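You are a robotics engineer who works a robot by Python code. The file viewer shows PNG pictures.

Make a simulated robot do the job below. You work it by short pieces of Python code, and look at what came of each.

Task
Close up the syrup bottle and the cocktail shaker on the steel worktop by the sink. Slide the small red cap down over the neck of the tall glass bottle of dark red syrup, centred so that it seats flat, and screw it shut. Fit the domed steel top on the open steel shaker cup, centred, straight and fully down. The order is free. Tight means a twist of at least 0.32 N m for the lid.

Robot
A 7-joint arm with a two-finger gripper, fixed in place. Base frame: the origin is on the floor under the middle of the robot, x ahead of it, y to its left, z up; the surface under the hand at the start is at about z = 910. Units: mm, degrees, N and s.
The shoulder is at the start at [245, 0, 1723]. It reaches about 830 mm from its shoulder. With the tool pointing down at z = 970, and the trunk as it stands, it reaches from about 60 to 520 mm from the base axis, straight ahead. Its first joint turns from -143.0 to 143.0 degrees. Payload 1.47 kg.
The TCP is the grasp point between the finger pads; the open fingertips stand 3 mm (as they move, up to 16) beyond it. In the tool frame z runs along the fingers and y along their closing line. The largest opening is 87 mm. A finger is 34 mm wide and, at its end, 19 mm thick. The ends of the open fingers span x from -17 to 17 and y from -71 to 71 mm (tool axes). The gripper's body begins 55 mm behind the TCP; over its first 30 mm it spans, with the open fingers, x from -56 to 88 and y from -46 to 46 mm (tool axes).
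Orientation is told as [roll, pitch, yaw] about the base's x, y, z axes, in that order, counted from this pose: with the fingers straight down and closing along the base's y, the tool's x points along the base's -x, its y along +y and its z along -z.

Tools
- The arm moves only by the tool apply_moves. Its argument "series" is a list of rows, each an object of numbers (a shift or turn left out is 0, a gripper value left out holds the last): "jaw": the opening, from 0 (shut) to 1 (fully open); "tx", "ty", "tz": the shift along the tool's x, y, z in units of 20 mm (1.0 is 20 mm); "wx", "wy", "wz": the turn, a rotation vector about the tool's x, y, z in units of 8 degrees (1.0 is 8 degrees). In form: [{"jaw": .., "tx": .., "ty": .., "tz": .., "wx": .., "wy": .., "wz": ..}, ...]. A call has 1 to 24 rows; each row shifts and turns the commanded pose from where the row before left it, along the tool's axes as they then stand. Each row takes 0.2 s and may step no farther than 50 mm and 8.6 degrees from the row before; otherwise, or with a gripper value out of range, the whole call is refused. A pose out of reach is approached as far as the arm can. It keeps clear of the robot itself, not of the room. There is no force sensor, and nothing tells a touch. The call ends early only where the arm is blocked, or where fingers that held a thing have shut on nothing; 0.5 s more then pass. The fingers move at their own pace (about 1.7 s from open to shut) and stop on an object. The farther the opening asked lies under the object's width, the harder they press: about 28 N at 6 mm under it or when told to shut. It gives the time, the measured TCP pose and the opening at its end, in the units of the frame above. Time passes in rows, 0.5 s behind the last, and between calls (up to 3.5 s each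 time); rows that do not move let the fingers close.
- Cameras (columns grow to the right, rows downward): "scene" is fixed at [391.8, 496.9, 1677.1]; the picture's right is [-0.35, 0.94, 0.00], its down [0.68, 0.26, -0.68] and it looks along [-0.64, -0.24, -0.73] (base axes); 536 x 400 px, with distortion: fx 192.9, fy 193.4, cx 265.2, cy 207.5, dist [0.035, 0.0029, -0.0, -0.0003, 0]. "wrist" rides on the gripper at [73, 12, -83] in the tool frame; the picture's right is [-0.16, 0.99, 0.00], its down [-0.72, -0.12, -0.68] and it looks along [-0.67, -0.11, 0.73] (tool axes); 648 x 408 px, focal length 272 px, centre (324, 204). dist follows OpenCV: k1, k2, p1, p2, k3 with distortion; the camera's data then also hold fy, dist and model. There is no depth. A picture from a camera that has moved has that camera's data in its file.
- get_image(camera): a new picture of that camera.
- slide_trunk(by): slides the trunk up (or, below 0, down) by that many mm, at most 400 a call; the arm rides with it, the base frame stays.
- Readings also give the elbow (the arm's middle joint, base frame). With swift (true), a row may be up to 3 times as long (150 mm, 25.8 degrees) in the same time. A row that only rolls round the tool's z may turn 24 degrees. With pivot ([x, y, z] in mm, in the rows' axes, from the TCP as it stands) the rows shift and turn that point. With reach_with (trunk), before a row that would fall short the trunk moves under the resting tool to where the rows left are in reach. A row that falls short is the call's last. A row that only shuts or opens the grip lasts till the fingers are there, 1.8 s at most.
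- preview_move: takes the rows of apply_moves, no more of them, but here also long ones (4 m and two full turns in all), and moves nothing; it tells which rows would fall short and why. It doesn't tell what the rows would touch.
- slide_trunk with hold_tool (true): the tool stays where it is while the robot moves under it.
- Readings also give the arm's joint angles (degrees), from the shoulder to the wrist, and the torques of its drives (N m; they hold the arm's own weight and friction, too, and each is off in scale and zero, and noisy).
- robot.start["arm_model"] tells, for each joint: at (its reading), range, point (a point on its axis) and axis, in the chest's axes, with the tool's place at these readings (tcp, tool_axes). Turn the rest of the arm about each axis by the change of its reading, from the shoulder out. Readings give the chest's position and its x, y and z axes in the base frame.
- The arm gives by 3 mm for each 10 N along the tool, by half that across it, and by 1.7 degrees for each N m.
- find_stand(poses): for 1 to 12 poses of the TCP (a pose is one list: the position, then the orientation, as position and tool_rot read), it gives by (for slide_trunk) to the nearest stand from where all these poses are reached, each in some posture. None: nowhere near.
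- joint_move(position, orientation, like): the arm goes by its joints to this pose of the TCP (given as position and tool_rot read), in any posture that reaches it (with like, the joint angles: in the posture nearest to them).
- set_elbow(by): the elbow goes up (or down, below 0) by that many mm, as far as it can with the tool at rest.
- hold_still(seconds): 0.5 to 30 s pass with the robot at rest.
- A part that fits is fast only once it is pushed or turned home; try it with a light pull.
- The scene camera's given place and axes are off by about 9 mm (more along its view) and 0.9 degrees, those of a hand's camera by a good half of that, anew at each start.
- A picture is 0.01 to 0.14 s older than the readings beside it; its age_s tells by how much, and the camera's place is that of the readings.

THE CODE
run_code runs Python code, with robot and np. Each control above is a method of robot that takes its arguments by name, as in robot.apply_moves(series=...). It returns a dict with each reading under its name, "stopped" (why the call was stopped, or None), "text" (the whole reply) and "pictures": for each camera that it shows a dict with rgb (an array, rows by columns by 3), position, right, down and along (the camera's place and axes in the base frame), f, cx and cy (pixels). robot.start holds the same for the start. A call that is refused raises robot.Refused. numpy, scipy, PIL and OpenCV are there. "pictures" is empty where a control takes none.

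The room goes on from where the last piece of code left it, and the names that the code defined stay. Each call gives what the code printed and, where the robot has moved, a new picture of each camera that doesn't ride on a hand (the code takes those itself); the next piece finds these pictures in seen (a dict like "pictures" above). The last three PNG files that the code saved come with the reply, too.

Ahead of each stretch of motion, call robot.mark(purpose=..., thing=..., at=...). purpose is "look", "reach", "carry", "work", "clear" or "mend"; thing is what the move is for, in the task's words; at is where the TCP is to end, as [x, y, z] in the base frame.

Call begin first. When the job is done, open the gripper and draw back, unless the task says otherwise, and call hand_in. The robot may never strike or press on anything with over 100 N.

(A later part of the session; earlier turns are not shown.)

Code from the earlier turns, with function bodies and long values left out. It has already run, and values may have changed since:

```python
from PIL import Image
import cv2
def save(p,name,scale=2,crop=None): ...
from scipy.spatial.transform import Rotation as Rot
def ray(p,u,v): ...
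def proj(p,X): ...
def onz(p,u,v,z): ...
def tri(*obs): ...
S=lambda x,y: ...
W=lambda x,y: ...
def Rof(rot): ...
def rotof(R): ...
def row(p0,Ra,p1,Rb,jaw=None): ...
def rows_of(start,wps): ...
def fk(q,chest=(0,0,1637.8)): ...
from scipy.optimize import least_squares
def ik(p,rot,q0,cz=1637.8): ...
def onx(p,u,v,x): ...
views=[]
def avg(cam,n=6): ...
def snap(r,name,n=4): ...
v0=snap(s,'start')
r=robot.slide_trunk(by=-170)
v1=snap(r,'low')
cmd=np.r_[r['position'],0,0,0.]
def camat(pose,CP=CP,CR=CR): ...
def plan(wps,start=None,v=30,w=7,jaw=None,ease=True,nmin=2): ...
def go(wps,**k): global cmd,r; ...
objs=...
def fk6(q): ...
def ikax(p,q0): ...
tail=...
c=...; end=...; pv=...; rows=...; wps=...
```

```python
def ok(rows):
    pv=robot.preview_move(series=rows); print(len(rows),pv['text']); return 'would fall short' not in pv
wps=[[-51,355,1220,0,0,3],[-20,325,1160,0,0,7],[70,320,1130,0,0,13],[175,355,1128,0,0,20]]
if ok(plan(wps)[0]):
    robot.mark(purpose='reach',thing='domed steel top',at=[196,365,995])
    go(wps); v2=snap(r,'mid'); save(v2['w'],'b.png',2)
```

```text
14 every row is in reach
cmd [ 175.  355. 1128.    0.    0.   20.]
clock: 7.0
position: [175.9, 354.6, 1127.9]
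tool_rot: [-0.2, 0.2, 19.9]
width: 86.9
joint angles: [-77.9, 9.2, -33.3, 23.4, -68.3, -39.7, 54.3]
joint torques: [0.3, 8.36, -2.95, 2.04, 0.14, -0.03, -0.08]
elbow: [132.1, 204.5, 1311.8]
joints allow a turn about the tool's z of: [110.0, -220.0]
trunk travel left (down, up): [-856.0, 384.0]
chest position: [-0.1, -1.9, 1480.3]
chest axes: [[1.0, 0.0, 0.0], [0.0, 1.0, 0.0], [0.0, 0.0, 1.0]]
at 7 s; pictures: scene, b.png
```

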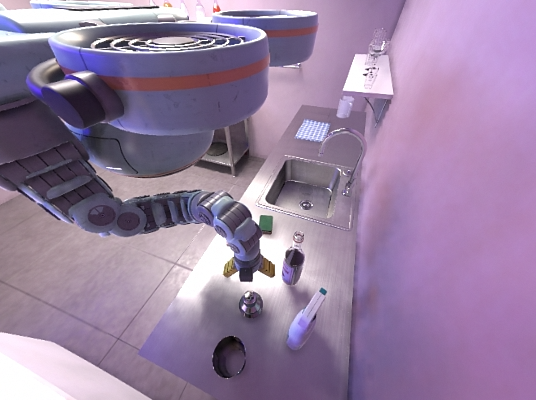

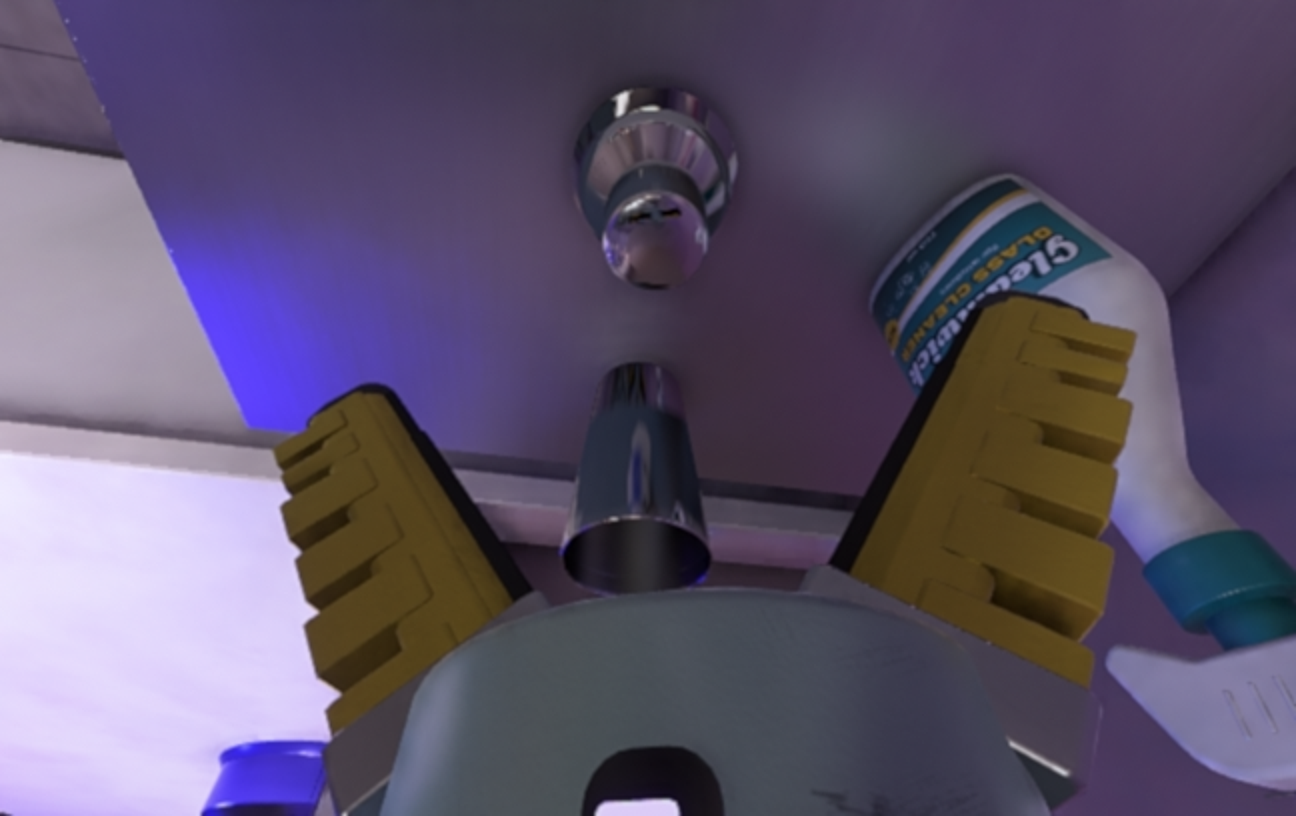

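```python
def zoom(p,name,crop,sc,curves=(),gamma=0.7,pts=()):
    x0,y0,x1,y1=crop
    im=cv2.resize(p['rgb'][y0:y1,x0:x1],None,fx=sc,fy=sc,interpolation=cv2.INTER_CUBIC)
    im=(255*(im/255.)**gamma).astype(np.uint8).copy()
    cols=[(0,255,0),(255,255,0),(0,255,255),(255,128,0)]
    for i,c in enumerate(curves):
        q=((c-[x0,y0]+.5)*sc-.5)
        for a in q: 
            if abs(a).max()<1e4: cv2.circle(im,(int(round(a[0])),int(round(a[1]))),1,cols[i%4],-1)
    for a in pts:
        a=(np.array(a)-[x0,y0]+.5)*sc-.5; cv2.drawMarker(im,(int(a[0]),int(a[1])),(255,0,0),cv2.MARKER_CROSS,9,1)
    if name: Image.fromarray(im).save(name)
    return im
def circ(x,y,z,rad,n=90):
    a=np.linspace(0,2*np.pi,n,endpoint=False); return np.stack([x+rad*np.cos(a),y+rad*np.sin(a),z+0*a],1)
zoom(v2['w'],'a.png',(275,35,385,155),8)
zoom(v2['w'],'b.png',(265,170,375,305),8)
zoom(v1['w'],'c.png',(300,145,390,290),8)
```

```text
at 7 s; pictures: a.png, b.png, c.png
```

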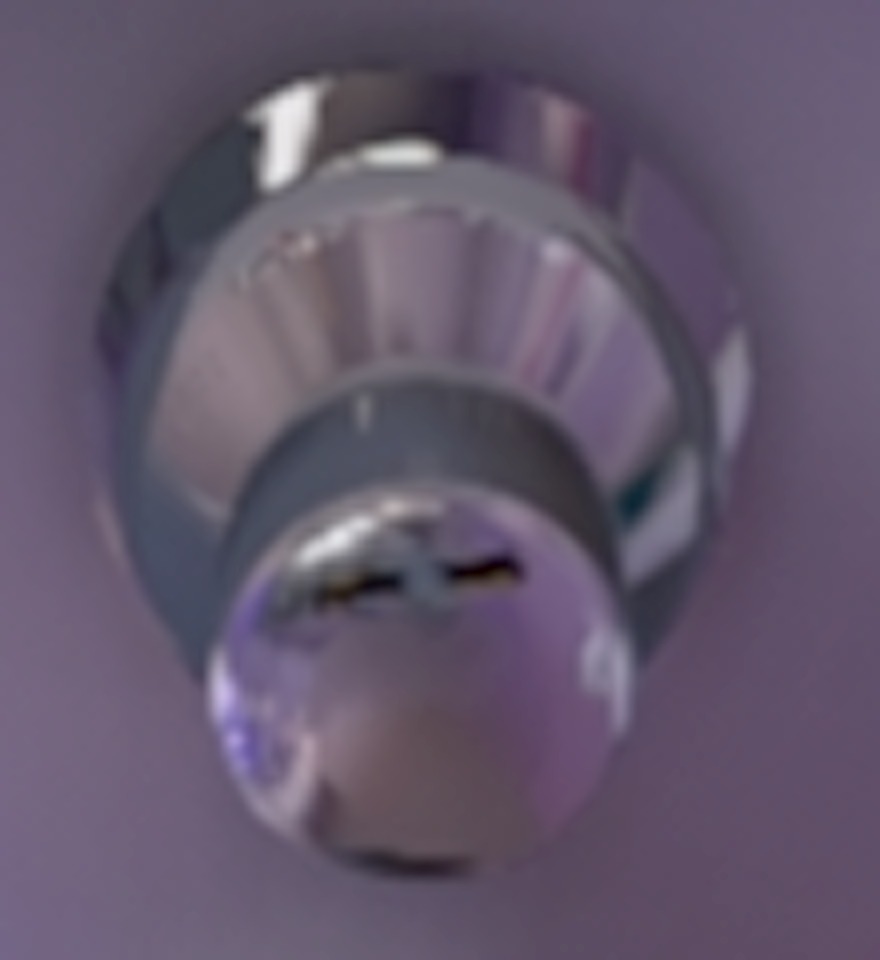

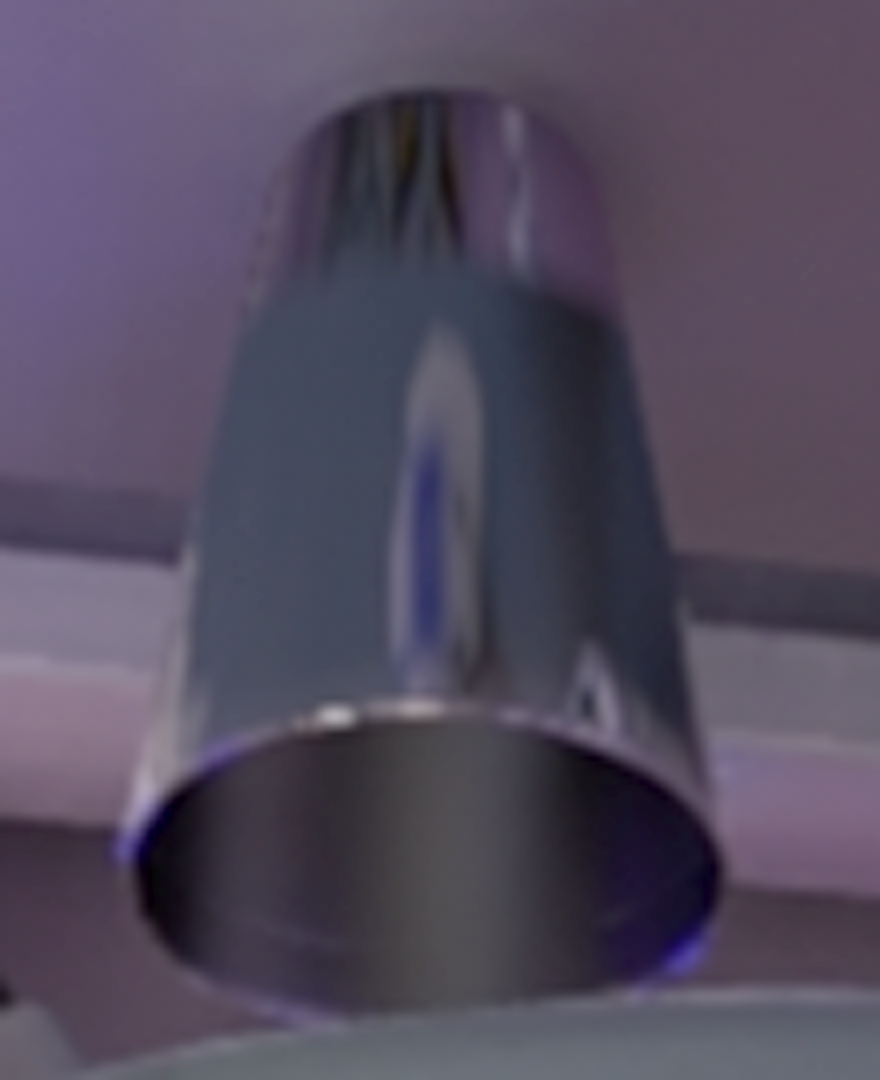

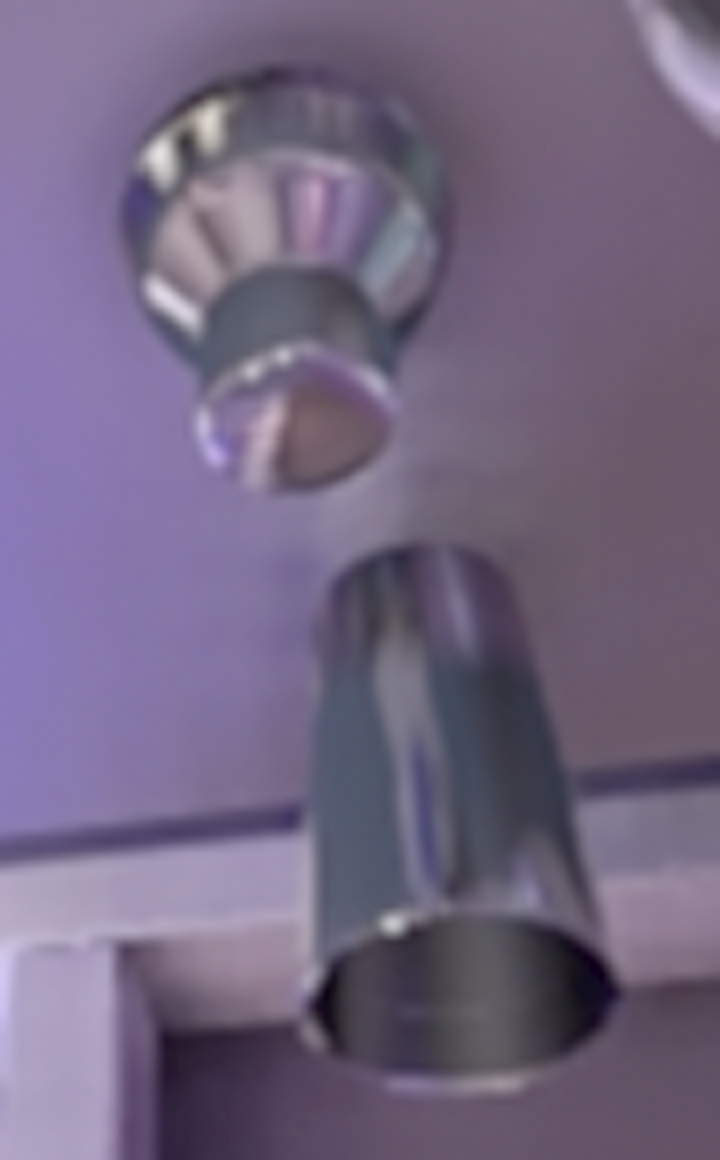

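```python
zoom(v1['w'],'a.png',(355,55,475,240),6)
A=zoom(v1['w'],None,(177,70,217,110),12); B=zoom(v0['w'],None,(203,40,243,80),12); C=zoom(v0['w'],None,(382,100,422,140),12); D=zoom(v0['w'],None,(331,192,371,232),12)
Image.fromarray(np.vstack([np.hstack([A,B]),np.hstack([C,D])])).save('b.png')
A=zoom(v0['sc'],None,(205,333,253,381),10); B=zoom(v0['sc'],None,(227,281,275,329),10,gamma=1); C=zoom(v0['sc'],None,(287,226,311,250),20,gamma=1.3); D=zoom(v2['sc'],None,(218,240,278,300),8,gamma=1)
Image.fromarray(np.vstack([np.hstack([A,B]),np.hstack([C,D])])).save('c.png')
```

```text
at 7 s; pictures: a.png, b.png, c.png
```

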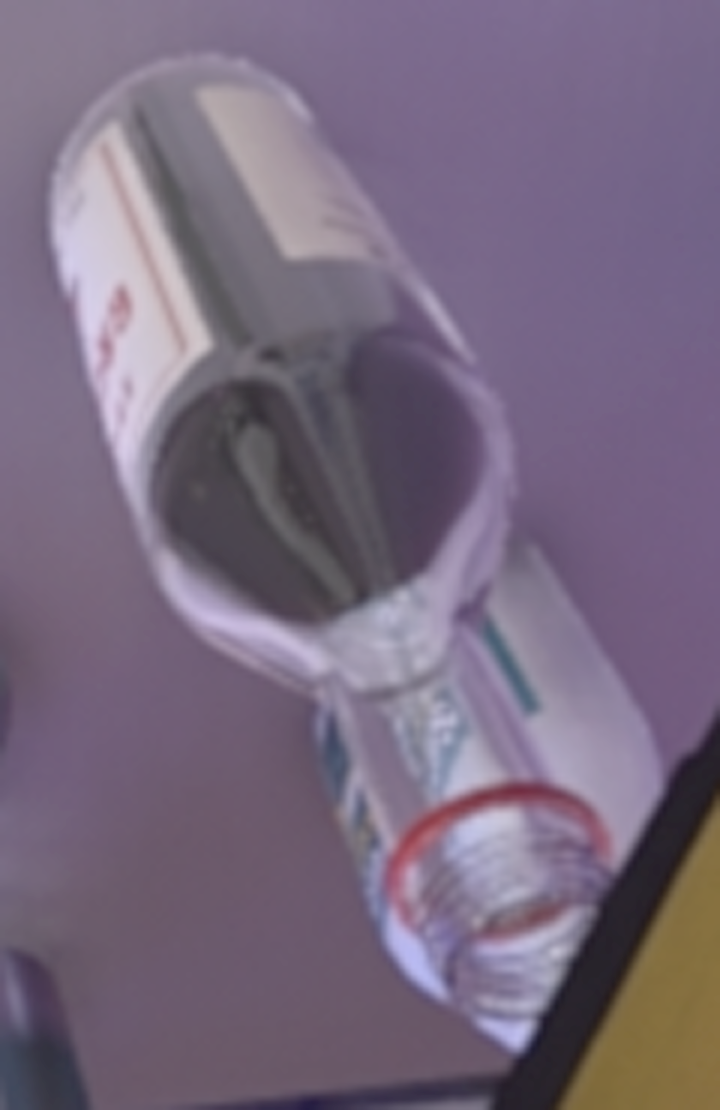

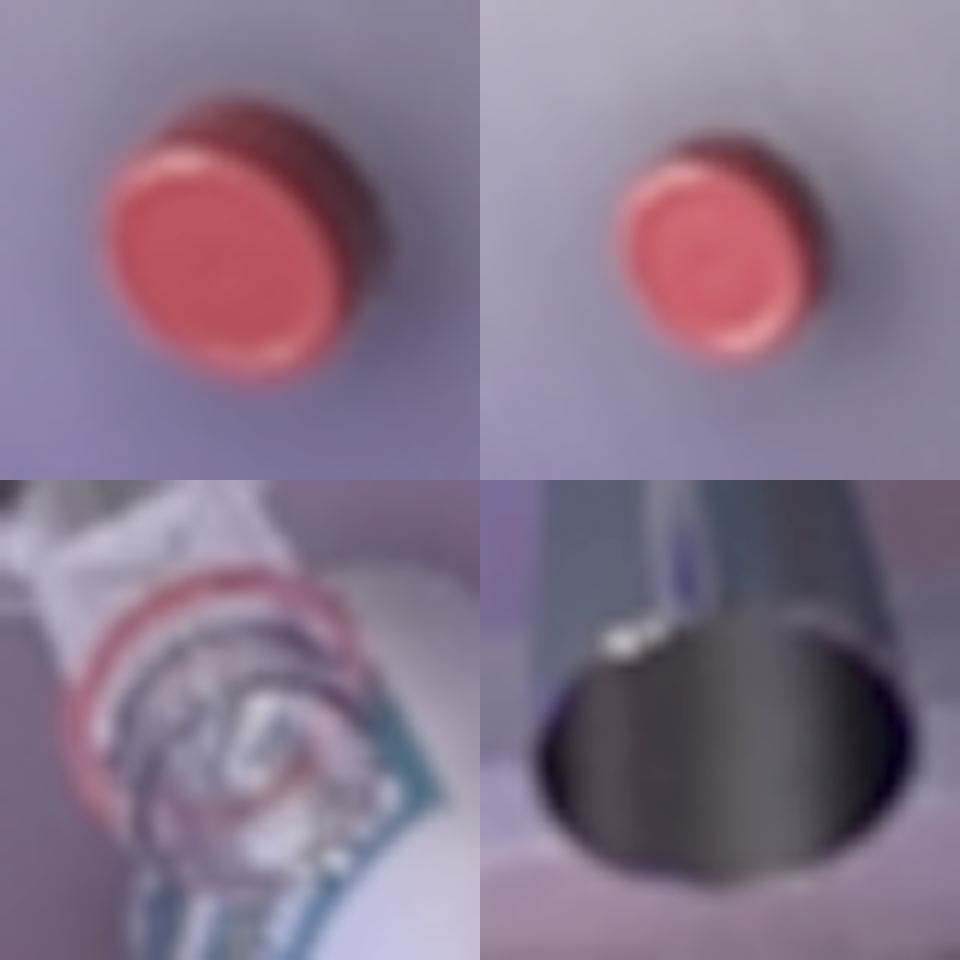

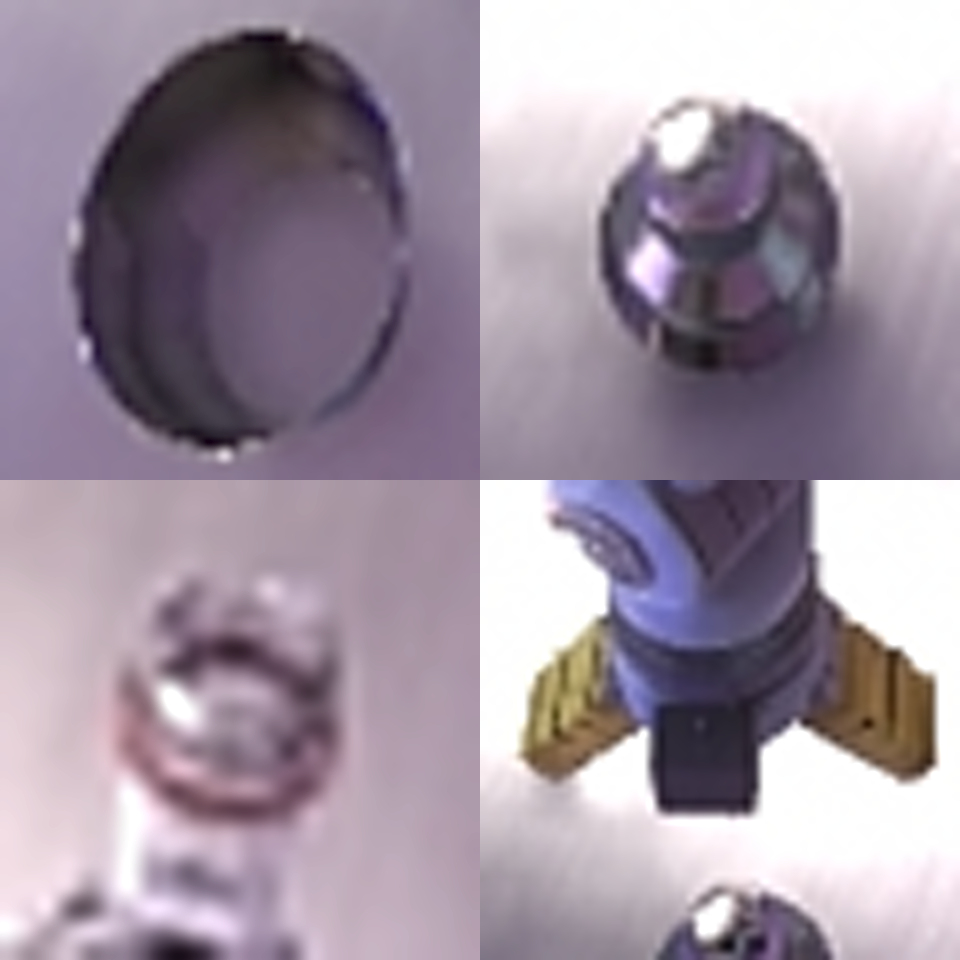

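```python
def Z(x0,y0,sc,pts,ox=0,oy=0): return np.array([[x0+(x-ox)/sc,y0+(y-oy)/sc] for x,y in pts])
# observations: (view index or 's', circle key, pts in continuous px)
OBS=[
(2,'cuprim',Z(265,170,8,[(128,860),(150,815),(215,757),(335,714),(420,708),(520,717),(620,752),(695,812),(723,875),(700,945),(650,985),(200,980),(145,920),(300,1012)])),
(1,'cuprim',Z(300,145,8,[(305,1010),(325,962),(393,924),(470,910),(560,928),(605,965),(617,1000),(585,1050),(510,1082),(420,1085),(350,1062)])),
(0,'cuprim',Z(331,192,12,[(533,760),(555,695),(622,645),(720,615),(820,622),(890,675),(916,745),(880,820),(800,870),(710,888),(610,866),(555,820)],480,480)),
('s','cuprim',Z(205,333,10,[(75,270),(90,185),(140,95),(200,45),(260,30),(330,50),(385,110),(408,200),(404,290),(365,380),(300,432),(222,452),(140,425),(88,350)])),
(2,'cupbase',Z(265,170,8,[(285,160),(330,115),(380,94),(440,88),(500,98),(555,128),(590,175)])),
(1,'cupbase',Z(300,145,8,[(325,595),(360,558),(420,542),(475,550),(508,575)])),
(2,'topbase',Z(275,35,8,[(98,320),(130,230),(190,150),(260,100),(330,76),(420,68),(510,78),(590,110),(670,175),(725,260)])),
(1,'topbase',Z(300,145,8,[(125,190),(160,120),(215,80),(290,64),(370,82),(425,135)])),
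(2,'knoblo',Z(275,35,8,[(228,520),(270,440),(340,392),(420,374),(500,388),(570,440),(610,510)])),
(1,'knoblo',Z(300,145,8,[(207,320),(240,280),(295,265),(350,280),(385,320)])),
(2,'knobhi',Z(275,35,8,[(208,690),(235,590),(300,520),(420,482),(520,505),(595,575),(632,680),(610,770),(540,850),(420,880),(320,855),(240,785)])),
(1,'knobhi',Z(300,145,8,[(195,425),(225,375),(295,345),(365,365),(400,412),(370,468),(295,493),(225,475)])),
('s','knobhi',Z(227,281,10,[(648,170),(665,115),(712,97),(760,118),(778,170),(760,215),(712,232),(665,215)],480,0)),
(1,'captop',Z(177,70,12,[(103,230),(125,170),(190,143),(270,170),(330,235),(347,300),(315,365),(250,383),(170,350),(120,295)])),
(0,'captop',Z(203,40,12,[(618,235),(640,180),(695,158),(760,180),(805,240),(810,305),(780,350),(730,362),(665,335),(628,285)],480,0)),
(1,'capbase',Z(177,70,12,[(190,105),(240,96),(300,118),(355,170),(384,235)])),
(0,'capbase',Z(203,40,12,[(720,135),(775,152),(815,198),(830,245)],480,0)),
(1,'ring',Z(355,55,6,[(396,885),(408,845),(450,808),(510,793),(565,800),(602,835),(410,925)])),
(0,'ring',Z(382,100,12,[(110,820),(78,750),(95,670),(150,608),(230,580),(300,590),(350,640)],0,480)),
('s','ring',Z(287,226,20,[(128,720),(150,770),(200,802),(250,810),(300,795),(328,750)],0,480)),
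(1,'botbase',Z(355,55,6,[(52,190),(75,125),(125,78),(190,55),(250,65),(300,100)])),
]
P0=dict(zt=910,ux=361,uy=384,uz=1047,ur=41,ur2=30,tx=196,ty=365,tr=39,kr=19,kz0=970,kz1=1000,cx=0,cy=172,cz=930,cr=17,bx=50,by=468,rz=1190,rr=16,br=38,mz=1210,mr=13)
CIR=dict(cuprim=('ux','uy','uz','ur'),cupbase=('ux','uy','zt','ur2'),topbase=('tx','ty','zt','tr'),knoblo=('tx','ty','kz0','kr'),knobhi=('tx','ty','kz1','kr'),
 captop=('cx','cy','cz','cr'),capbase=('cx','cy','zt','cr'),ring=('bx','by','rz','rr'),botbase=('bx','by','zt','br'),mouth=('bx','by','mz','mr'))
def corr(p,c):
    M=np.stack([p['right'],p['down'],p['along']],1); q=dict(p)
    q['position']=p['position']+M@c[:3]; M=M@Rot.from_rotvec(np.radians(c[3:6])).as_matrix()
    q['right'],q['down'],q['along']=M.T; return q
def cres(cam,C,pts):
    # signed px distance of pts to the projected circle
    q=proj(cam,circ(*C,n=360)); out=[]
    for a in pts:
        i=np.argmin(((q-a)**2).sum(1)); t=q[(i+1)%360]-q[i-1]; t/=np.linalg.norm(t)
        out.append((a-q[i])[0]*t[1]-(a-q[i])[1]*t[0])
    return np.array(out)
SIG=dict(botbase=1.5,cupbase=1.0,knobhi=1.0,knoblo=1.0)
PTS=[]  # (view,name,uv)
def BA(OBS,verbose=True,zprior=4):
    keys=list(P0); vs=sorted({o[0] for o in OBS+PTS if o[0]!='s'}); nk=len(keys)
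    pn=sorted({p[1] for p in PTS})
    X0=[tri(*[((v0['sc'] if v=='s' else views[v]['w']),*uv) for v,n_,uv in PTS if n_==n])[0] for n in pn]
    x0=np.r_[[P0[k] for k in keys],np.zeros(12+6*len(vs)),np.ravel(X0)]
    def un(x):
        P=dict(zip(keys,x)); cw=x[nk:nk+6]; cs=x[nk+6:nk+12]; pv=x[nk+12:nk+12+6*len(vs)].reshape(-1,6)
        cams={v:corr(corr(views[v]['w'],cw),pv[i]) for i,v in enumerate(vs)}; cams['s']=corr(v0['sc'],cs)
        return P,cw,cs,pv,cams,dict(zip(pn,x[nk+12+6*len(vs):].reshape(-1,3)))
    def f(x):
        P,cw,cs,pv,cams,XX=un(x)
        out=[cres(cams[v],[P[k] for k in CIR[c]],pts)/SIG.get(c,.6) for v,c,pts in OBS]
        out+=[(proj(cams[v],XX[n])[0]-uv)/.5 for v,n,uv in PTS]
        out+=[cw/[3,3,4,.35,.35,.35],cs/[6,6,10,.6,.6,.6],(pv/[.3,.3,.3,.07,.07,.07]).ravel(),[(P['zt']-910)/zprior],(x[:nk]-x0[:nk])/100]
        return np.concatenate(out)
    rr=least_squares(f,x0,loss='soft_l1',f_scale=2,diff_step=None,x_scale='jac'); P,cw,cs,pv,cams,XX=un(rr.x)
    sd=np.sqrt(np.diag(np.linalg.inv(rr.jac.T@rr.jac)))
    if verbose:
        print(', '.join(f'{k}={P[k]:.1f}±{sd[i]:.1f}' for i,k in enumerate(keys)))
        print('cw',cw.round(2),sd[nk:nk+6].round(2),'cs',cs.round(2))
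        print([(v,c,round(float(np.sqrt(np.mean(cres(cams[v],[P[k] for k in CIR[c]],pts)**2))),2)) for v,c,pts in OBS])
        if PTS: print([(v,n,(proj(cams[v],XX[n])[0]-uv).round(1).tolist()) for v,n,uv in PTS],{k:x.round(1).tolist() for k,x in XX.items()})
    return P,cw,cs,cams
P,cw,cs,cams=BA(OBS)
```

```text
zt=912.8±2.9, ux=363.9±3.0, uy=383.5±2.6, uz=1050.0±2.9, ur=40.5±0.3, ur2=31.3±1.3, tx=207.1±2.8, ty=363.8±2.5, tr=43.1±0.6, kr=22.7±0.3, kz0=962.6±3.3, kz1=993.5±3.0, cx=4.7±3.3, cy=165.4±2.9, cz=929.0±3.1, cr=15.7±0.3, bx=56.9±2.7, by=468.0±2.3, rz=1184.6±2.9, rr=15.5±0.3, br=38.8±1.3, mz=1210.0±100.0, mr=13.0±100.0
cw [-0.02  0.43 -0.24  0.12  0.03  0.27] [2.5  2.51 2.95 0.14 0.17 0.24] cs [-2.33  7.64 13.26 -0.44 -0.46  0.16]
[(2, 'cuprim', 0.38), (1, 'cuprim', 0.34), (0, 'cuprim', 0.28), ('s', 'cuprim', 0.41), (2, 'cupbase', 0.42), (1, 'cupbase', 0.3), (2, 'topbase', 0.73), (1, 'topbase', 0.51), (2, 'knoblo', 0.48), (1, 'knoblo', 0.65), (2, 'knobhi', 0.31), (1, 'knobhi', 0.39), ('s', 'knobhi', 0.72), (1, 'captop', 0.15), (0, 'captop', 0.19), (1, 'capbase', 0.22), (0, 'capbase', 0.18), (1, 'ring', 0.36), (0, 'ring', 0.22), ('s', 'ring', 0.17), (1, 'botbase', 0.63)]
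at 7 s; pictures: none, as the robot has not moved
```

```python
wps=[[198,361,1100,0,0,75],[207,364,1050,0,0,130]]
rows=plan(wps,w=7.8,jaw=0.8)[0]
print(robot.preview_move(series=rows_of(cmd,wps+[[207,364,982,0,0,130],[215,364,1100,0,0,130],[260,370,1140,0,0,130],[364,384,1140,0,0,130],[364,384,1090,0,0,130]]))['text'])
if ok(rows):
    robot.mark(purpose='reach',thing='domed steel top',at=[207,364,983])
    go(wps,w=7.8,jaw=0.8); v3=snap(r,'abovetop'); save(v3['w'],'b.png',2)
    c=corr(v3['w'],cw)
    zoom(v3['w'],'a.png',(250,20,400,170),7,[proj(c,circ(*[P[k] for k in CIR[n]]))-.5 for n in ('topbase','knoblo','knobhi')])
```

```text
every row is in reach
17 every row is in reach
cmd [ 207.  364. 1050.    0.    0.  130.]
clock: 10.7
position: [206.0, 363.7, 1050.9]
tool_rot: [0.1, 0.2, 130.0]
width: 71.0
joint angles: [-66.3, 7.1, -29.1, 19.6, -55.2, -35.0, -53.4]
joint torques: [-0.36, 8.04, -4.21, 2.08, -0.01, 0.0, -0.14]
elbow: [171.2, 204.4, 1263.1]
joints allow a turn about the tool's z of: [220.0, -120.0]
trunk travel left (down, up): [-856.0, 384.0]
chest position: [-0.1, -1.9, 1480.3]
chest axes: [[1.0, 0.0, 0.0], [0.0, 1.0, 0.0], [0.0, 0.0, 1.0]]
at 11 s; pictures: scene, b.png, a.png
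```

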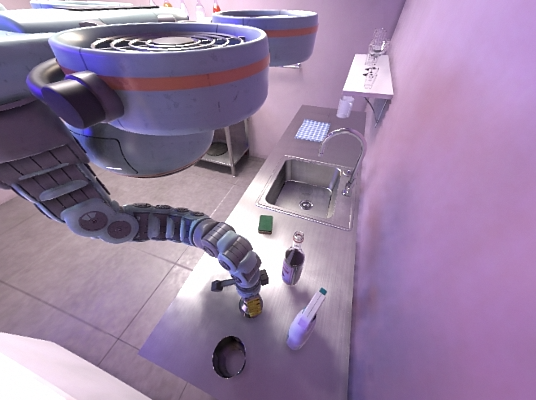

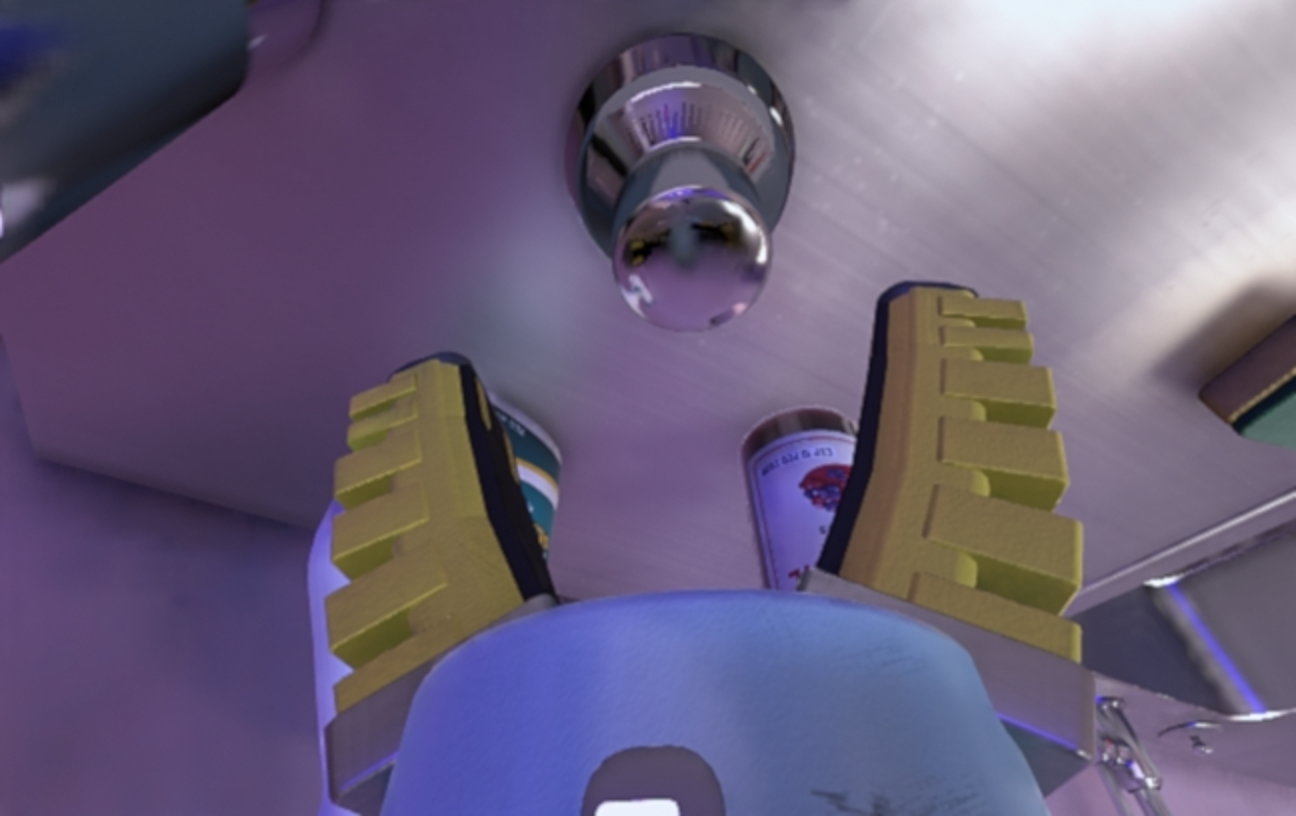

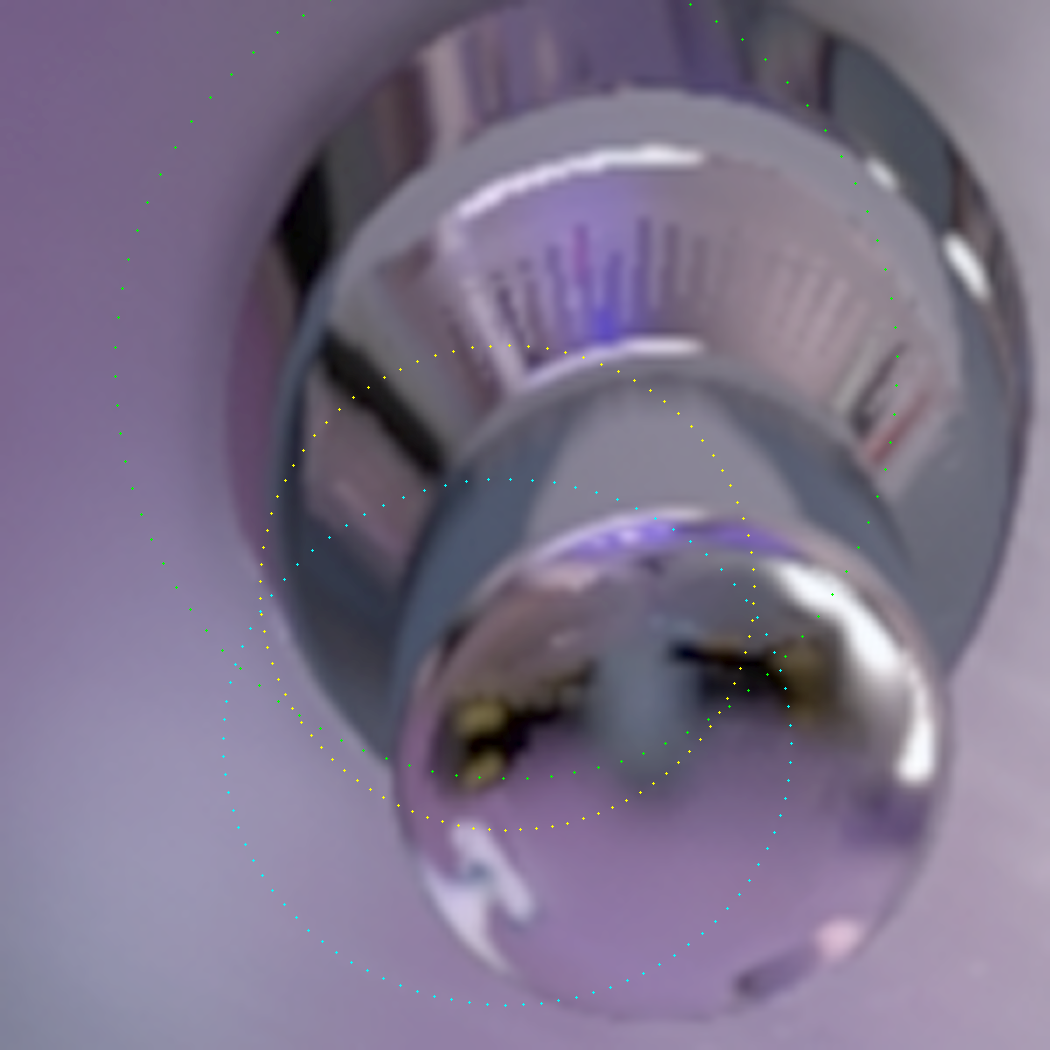

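```python
OBS+=[(3,'topbase',Z(250,20,7,[(232,370),(262,255),(315,160),(400,68),(500,8),(830,32),(915,100),(975,185),(1015,280),(1032,380)])),
(3,'knoblo',Z(250,20,7,[(420,550),(460,465),(540,398),(650,365),(760,392),(850,465),(905,560)])),
(3,'knobhi',Z(250,20,7,[(395,770),(420,665),(490,580),(570,532),(670,512),(780,535),(880,610),(935,690),(950,780),(920,885),(840,975),(680,1022),(560,1000),(470,945),(415,860)]))]
P,cw,cs,cams=BA(OBS)
zoom(v3['w'],'a.png',(265,5,415,175),6,[proj(cams[3],circ(*[P[k] for k in CIR[n]]))-.5 for n in ('topbase','knoblo','knobhi')])
zoom(v3['w'],'b.png',(355,190,445,300),9,[proj(cams[3],circ(*[P[k] for k in CIR[n]]))-.5 for n in ('botbase',)])
zoom(v2['w'],'c.png',(275,35,385,155),8,[proj(cams[2],circ(*[P[k] for k in CIR[n]]))-.5 for n in ('topbase','knoblo','knobhi')])
```

```text
zt=913.8±3.2, ux=359.4±1.6, uy=376.2±1.0, uz=1050.1±3.3, ur=40.7±0.3, ur2=32.2±1.4, tx=202.4±0.5, ty=357.0±0.4, tr=43.9±0.4, kr=22.7±0.2, kz0=960.3±3.4, kz1=992.5±3.2, cx=-2.5±1.2, cy=159.6±1.3, cz=930.0±3.5, cr=15.8±0.3, bx=51.1±1.2, by=462.9±0.6, rz=1184.5±3.3, rr=15.6±0.3, br=39.0±1.3, mz=1210.0±100.0, mr=13.0±100.0
cw [-5.12 -4.3  -5.14 -0.01 -0.23  0.39] [0.7  2.22 2.5  0.13 0.14 0.21] cs [-4.66  3.17 14.91 -0.28 -0.52  0.47]
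[(2, 'cuprim', 0.38), (1, 'cuprim', 0.31), (0, 'cuprim', 0.31), ('s', 'cuprim', 0.42), (2, 'cupbase', 0.61), (1, 'cupbase', 0.37), (2, 'topbase', 0.57), (1, 'topbase', 0.69), (2, 'knoblo', 0.44), (1, 'knoblo', 0.9), (2, 'knobhi', 0.32), (1, 'knobhi', 0.42), ('s', 'knobhi', 0.79), (1, 'captop', 0.16), (0, 'captop', 0.21), (1, 'capbase', 0.24), (0, 'capbase', 0.2), (1, 'ring', 0.39), (0, 'ring', 0.23), ('s', 'ring', 0.19), (1, 'botbase', 0.92), (3, 'topbase', 0.42), (3, 'knoblo', 0.91), (3, 'knobhi', 0.97)]
at 11 s; pictures: a.png, b.png, c.png
```

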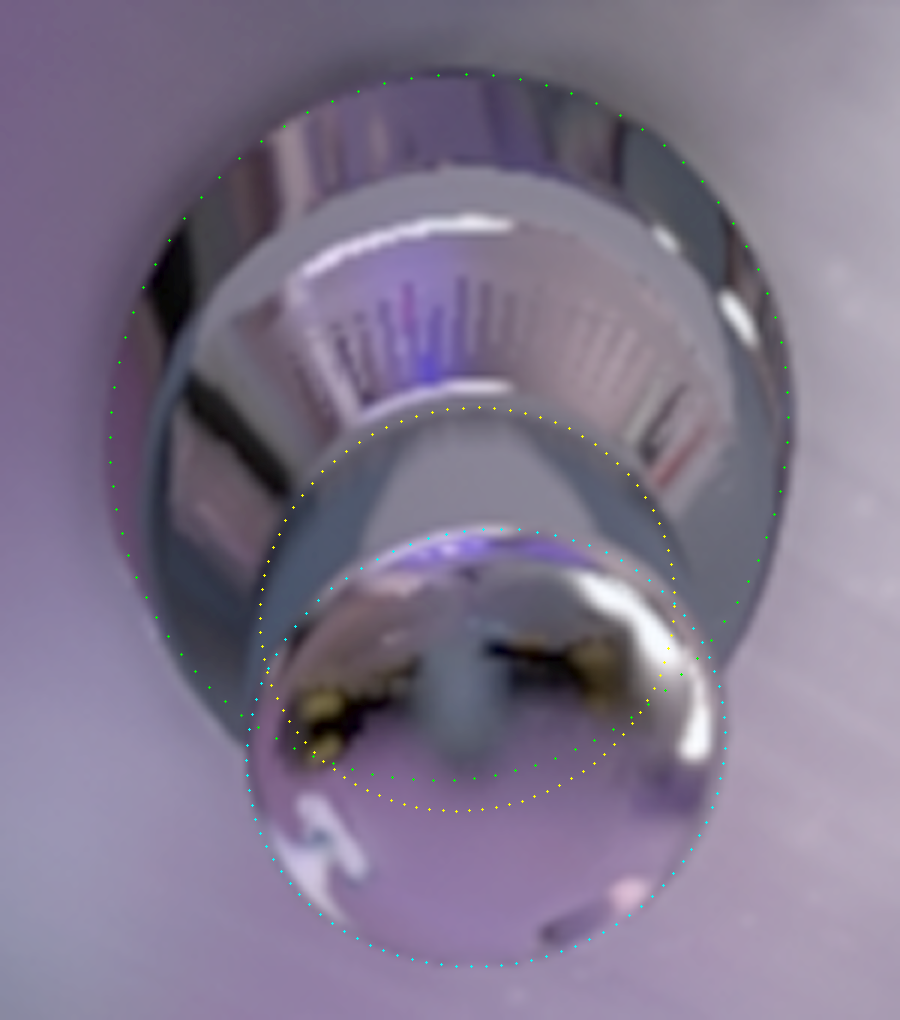

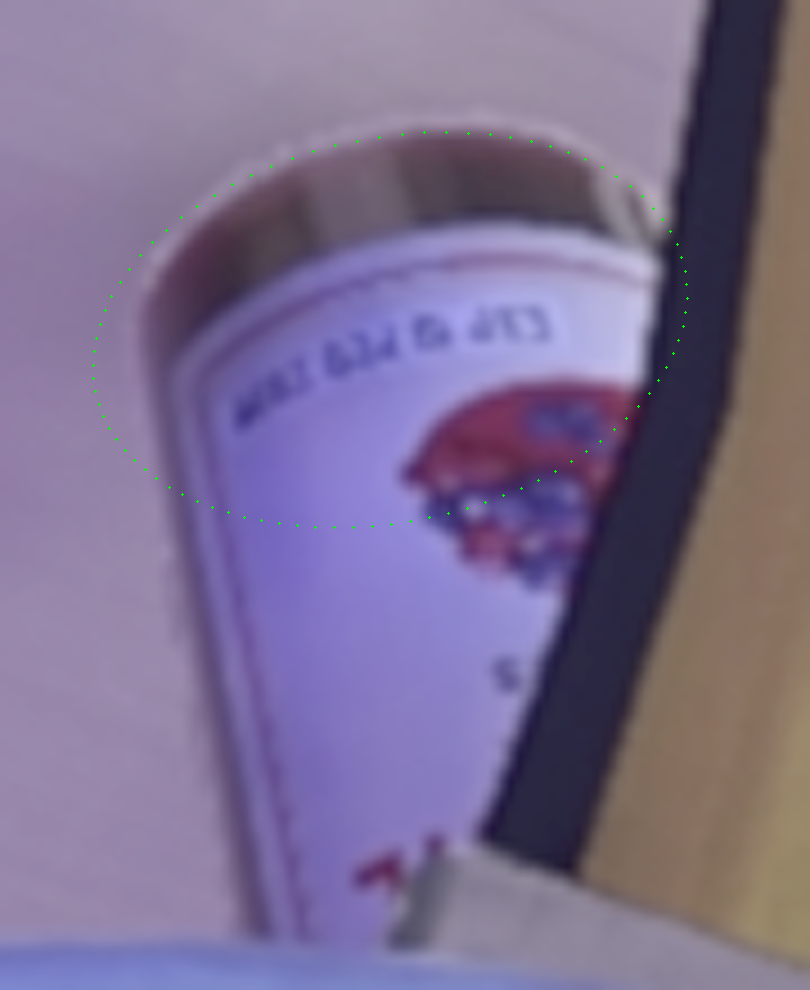

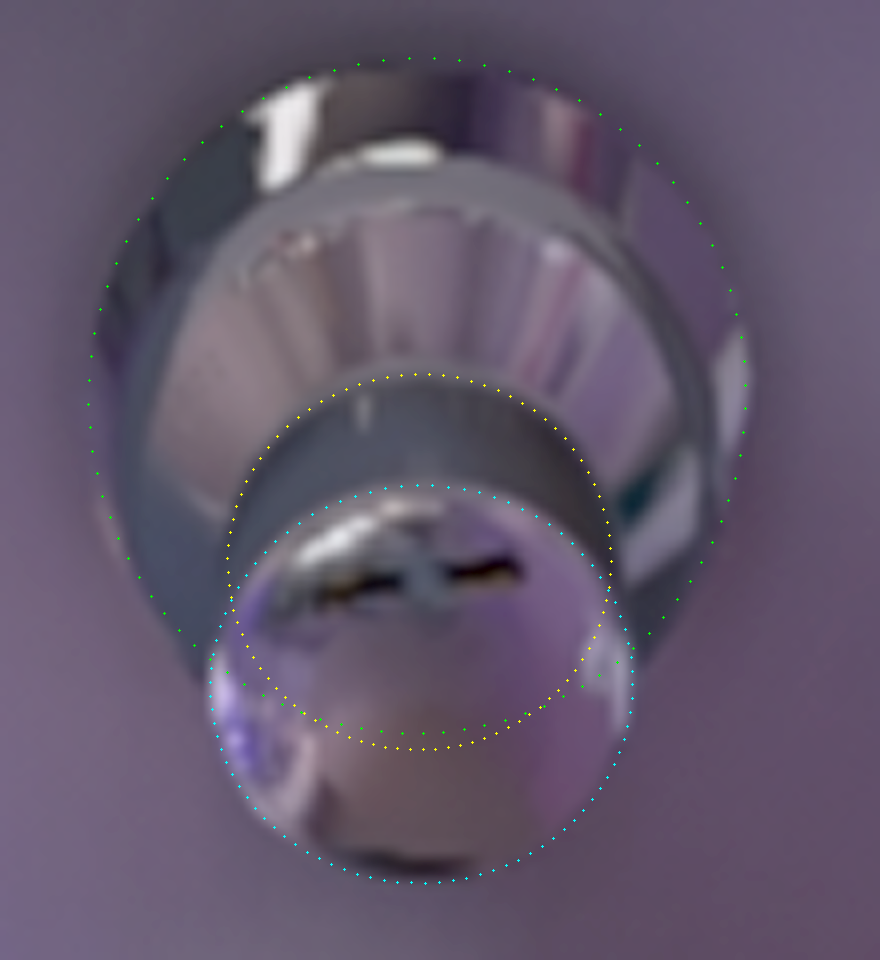

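```python
for v in views:
    Rt=Rof(v['rot']); print(v['name'],(Rt.T@(v['w']['position']-v['pos'])).round(2),(Rt.T@v['w']['along']).round(4),(Rt.T@v['w']['right']).round(4))
zoom(v3['w'],'a.png',(150,130,560,400),3,gamma=.6)
zoom(v0['sc'],'b.png',(272,222,318,292),14,gamma=1)
zoom(v0['w'],'c.png',(345,30,425,140),9)
```

```text
start [ 72.26  14.35 -83.1 ] [-0.6706 -0.109   0.7337] [-0.159   0.9873  0.0014]
low [ 73.45  10.95 -84.11] [-0.67   -0.1085  0.7344] [-0.1584  0.9873  0.0013]
mid [ 73.31  11.89 -84.29] [-0.6718 -0.108   0.7328] [-1.588e-01  9.873e-01  1.000e-04]
abovetop [ 72.94  11.11 -82.73] [-0.6723 -0.107   0.7326] [-1.578e-01  9.875e-01 -5.000e-04]
at 11 s; pictures: a.png, b.png, c.png
```

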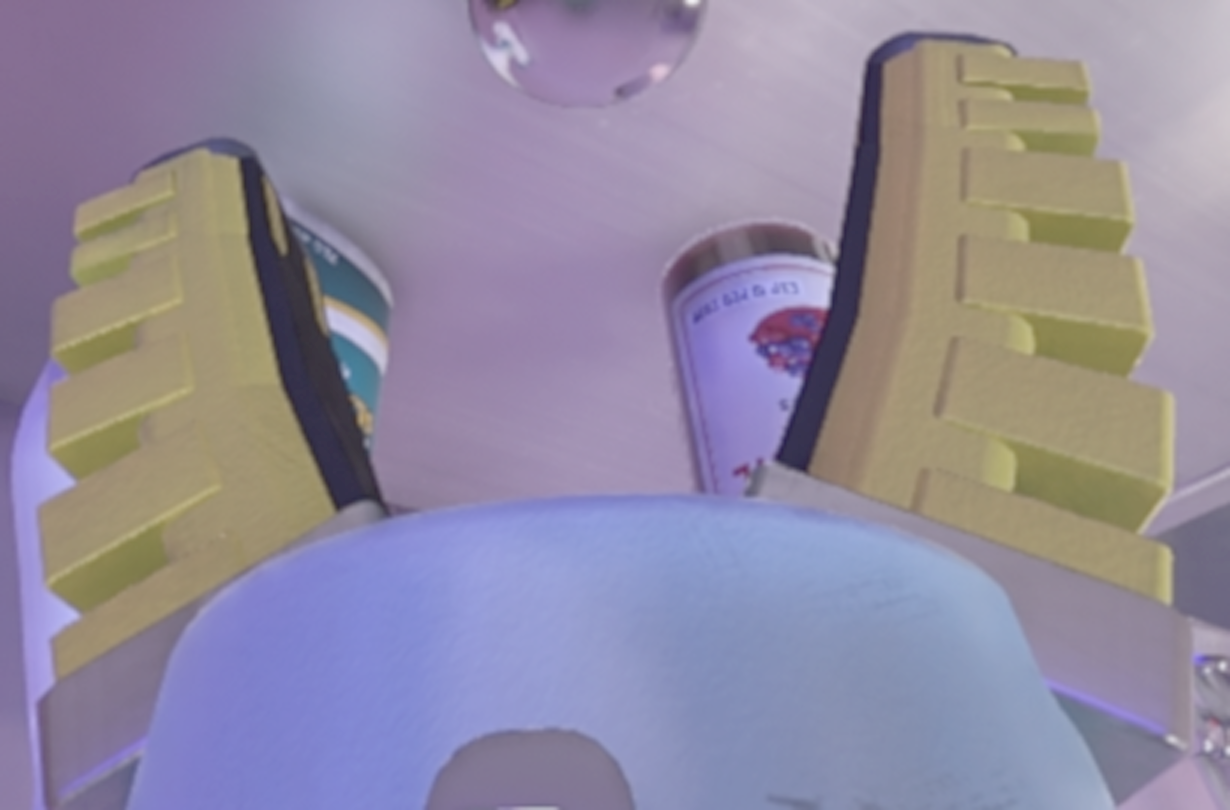

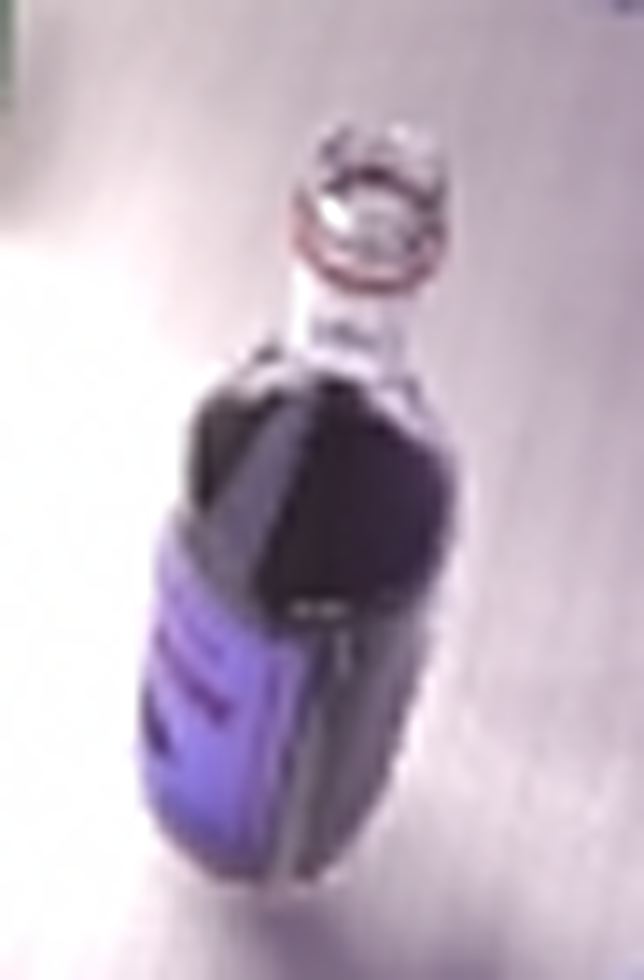

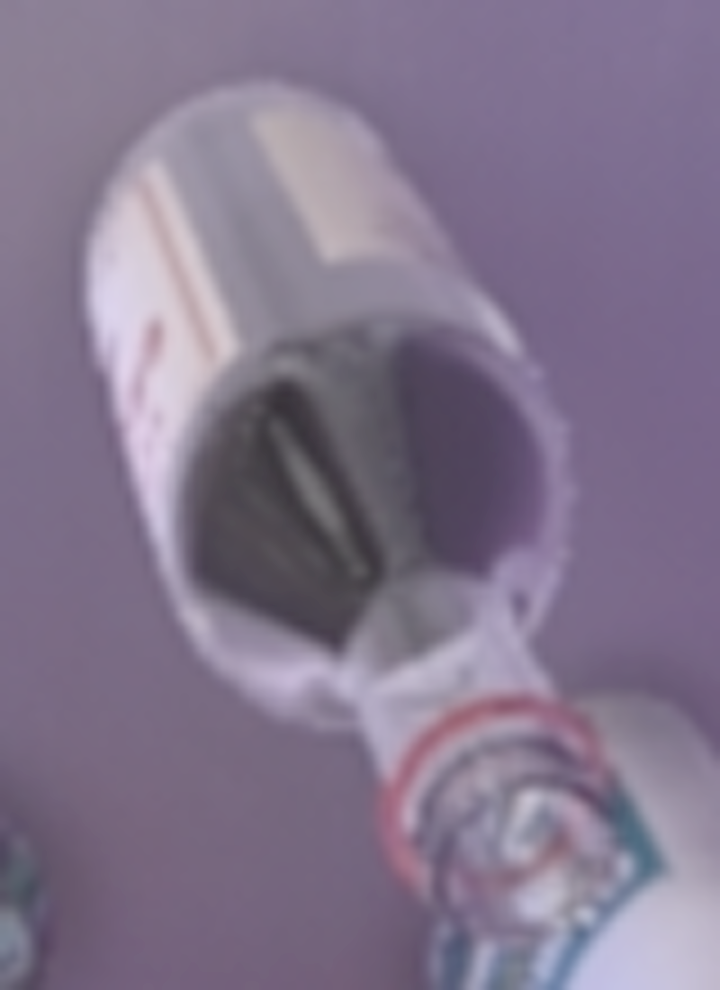

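```python
FL=Z(150,130,3,[(173,172),(78,205),(178,258),(181,299),(55,347),(190,386),(50,448),(217,486),(49,586),(208,443)])
FR=Z(150,130,3,[(961,56),(1085,63),(963,148),(964,202),(1132,217),(958,298),(1150,332),(937,413),(1170,487),(950,339)])
CP=np.array([73.1,11.8,-83.3]); CR=Rot.from_matrix([Rof(v['rot']).T@np.stack([v['w'][k] for k in ('right','down','along')],1) for v in views]).mean().as_matrix()
def toolcam(cw): return corr(dict(position=CP,right=CR[:,0],down=CR[:,1],along=CR[:,2],f=272.4,cx=324,cy=204),cw)
def onplane(c,uv,ax,val):
    o,d=ray(c,*uv); return o+d*(val-o[ax])/d[ax]
for c_ in (np.zeros(6),cw):
    tc=toolcam(c_); print(tc['position'])
    for a,b in zip(FL,FR): print(onplane(tc,a,0,17).round(1),onplane(tc,b,0,17).round(1))
A=zoom(v2['w'],None,(130,180,220,250),7,gamma=.6); B=zoom(v1['w'],None,(478,135,568,205),7,gamma=.6)
Image.fromarray(np.hstack([A,B])).save('a.png')
```

```text
[ 73.1  11.8 -83.3]
[ 17.  -40.6  -5.6] [17.  52.9 -3. ]
[ 17.  -51.4  -9.8] [17.  64.  -7.3]
[ 17.  -34.8 -21.3] [ 17.   47.1 -18.8]
[ 17.  -32.4 -27.6] [ 17.   44.3 -26.4]
[ 17.  -44.2 -32.3] [ 17.   56.8 -30.6]
[ 17.  -27.9 -38.8] [ 17.   39.6 -37.6]
[ 17.  -39.3 -44.1] [ 17.   51.8 -42.8]
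[ 17.  -22.3 -49.2] [ 17.   34.1 -48.3]
[ 17.  -33.7 -56.5] [ 17.   46.5 -55.4]
[ 17.  -24.3 -45.1] [ 17.   37.5 -41.7]
[ 80.47174618   7.80179533 -84.14515417]
[ 17.  -52.3   4.4] [17.  53.6  6. ]
[ 17.  -64.6  -0.2] [17. 66.  1.]
[ 17.  -45.6 -13.5] [ 17.   47.2 -11.6]
[ 17.  -42.9 -20.7] [ 17.   44.1 -20.1]
[ 17.  -56.4 -25.9] [ 17.  58. -25.]
[ 17.  -37.8 -33.5] [ 17.   38.7 -32.7]
[ 17.  -50.8 -39.4] [ 17.   52.4 -38.7]
[ 17.  -31.4 -45.4] [ 17.   32.5 -44.7]
[ 17.  -44.4 -53.6] [ 17.   46.4 -52.8]
[ 17.  -33.7 -40.7] [ 17.   36.3 -37.3]
at 11 s; pictures: a.png
```

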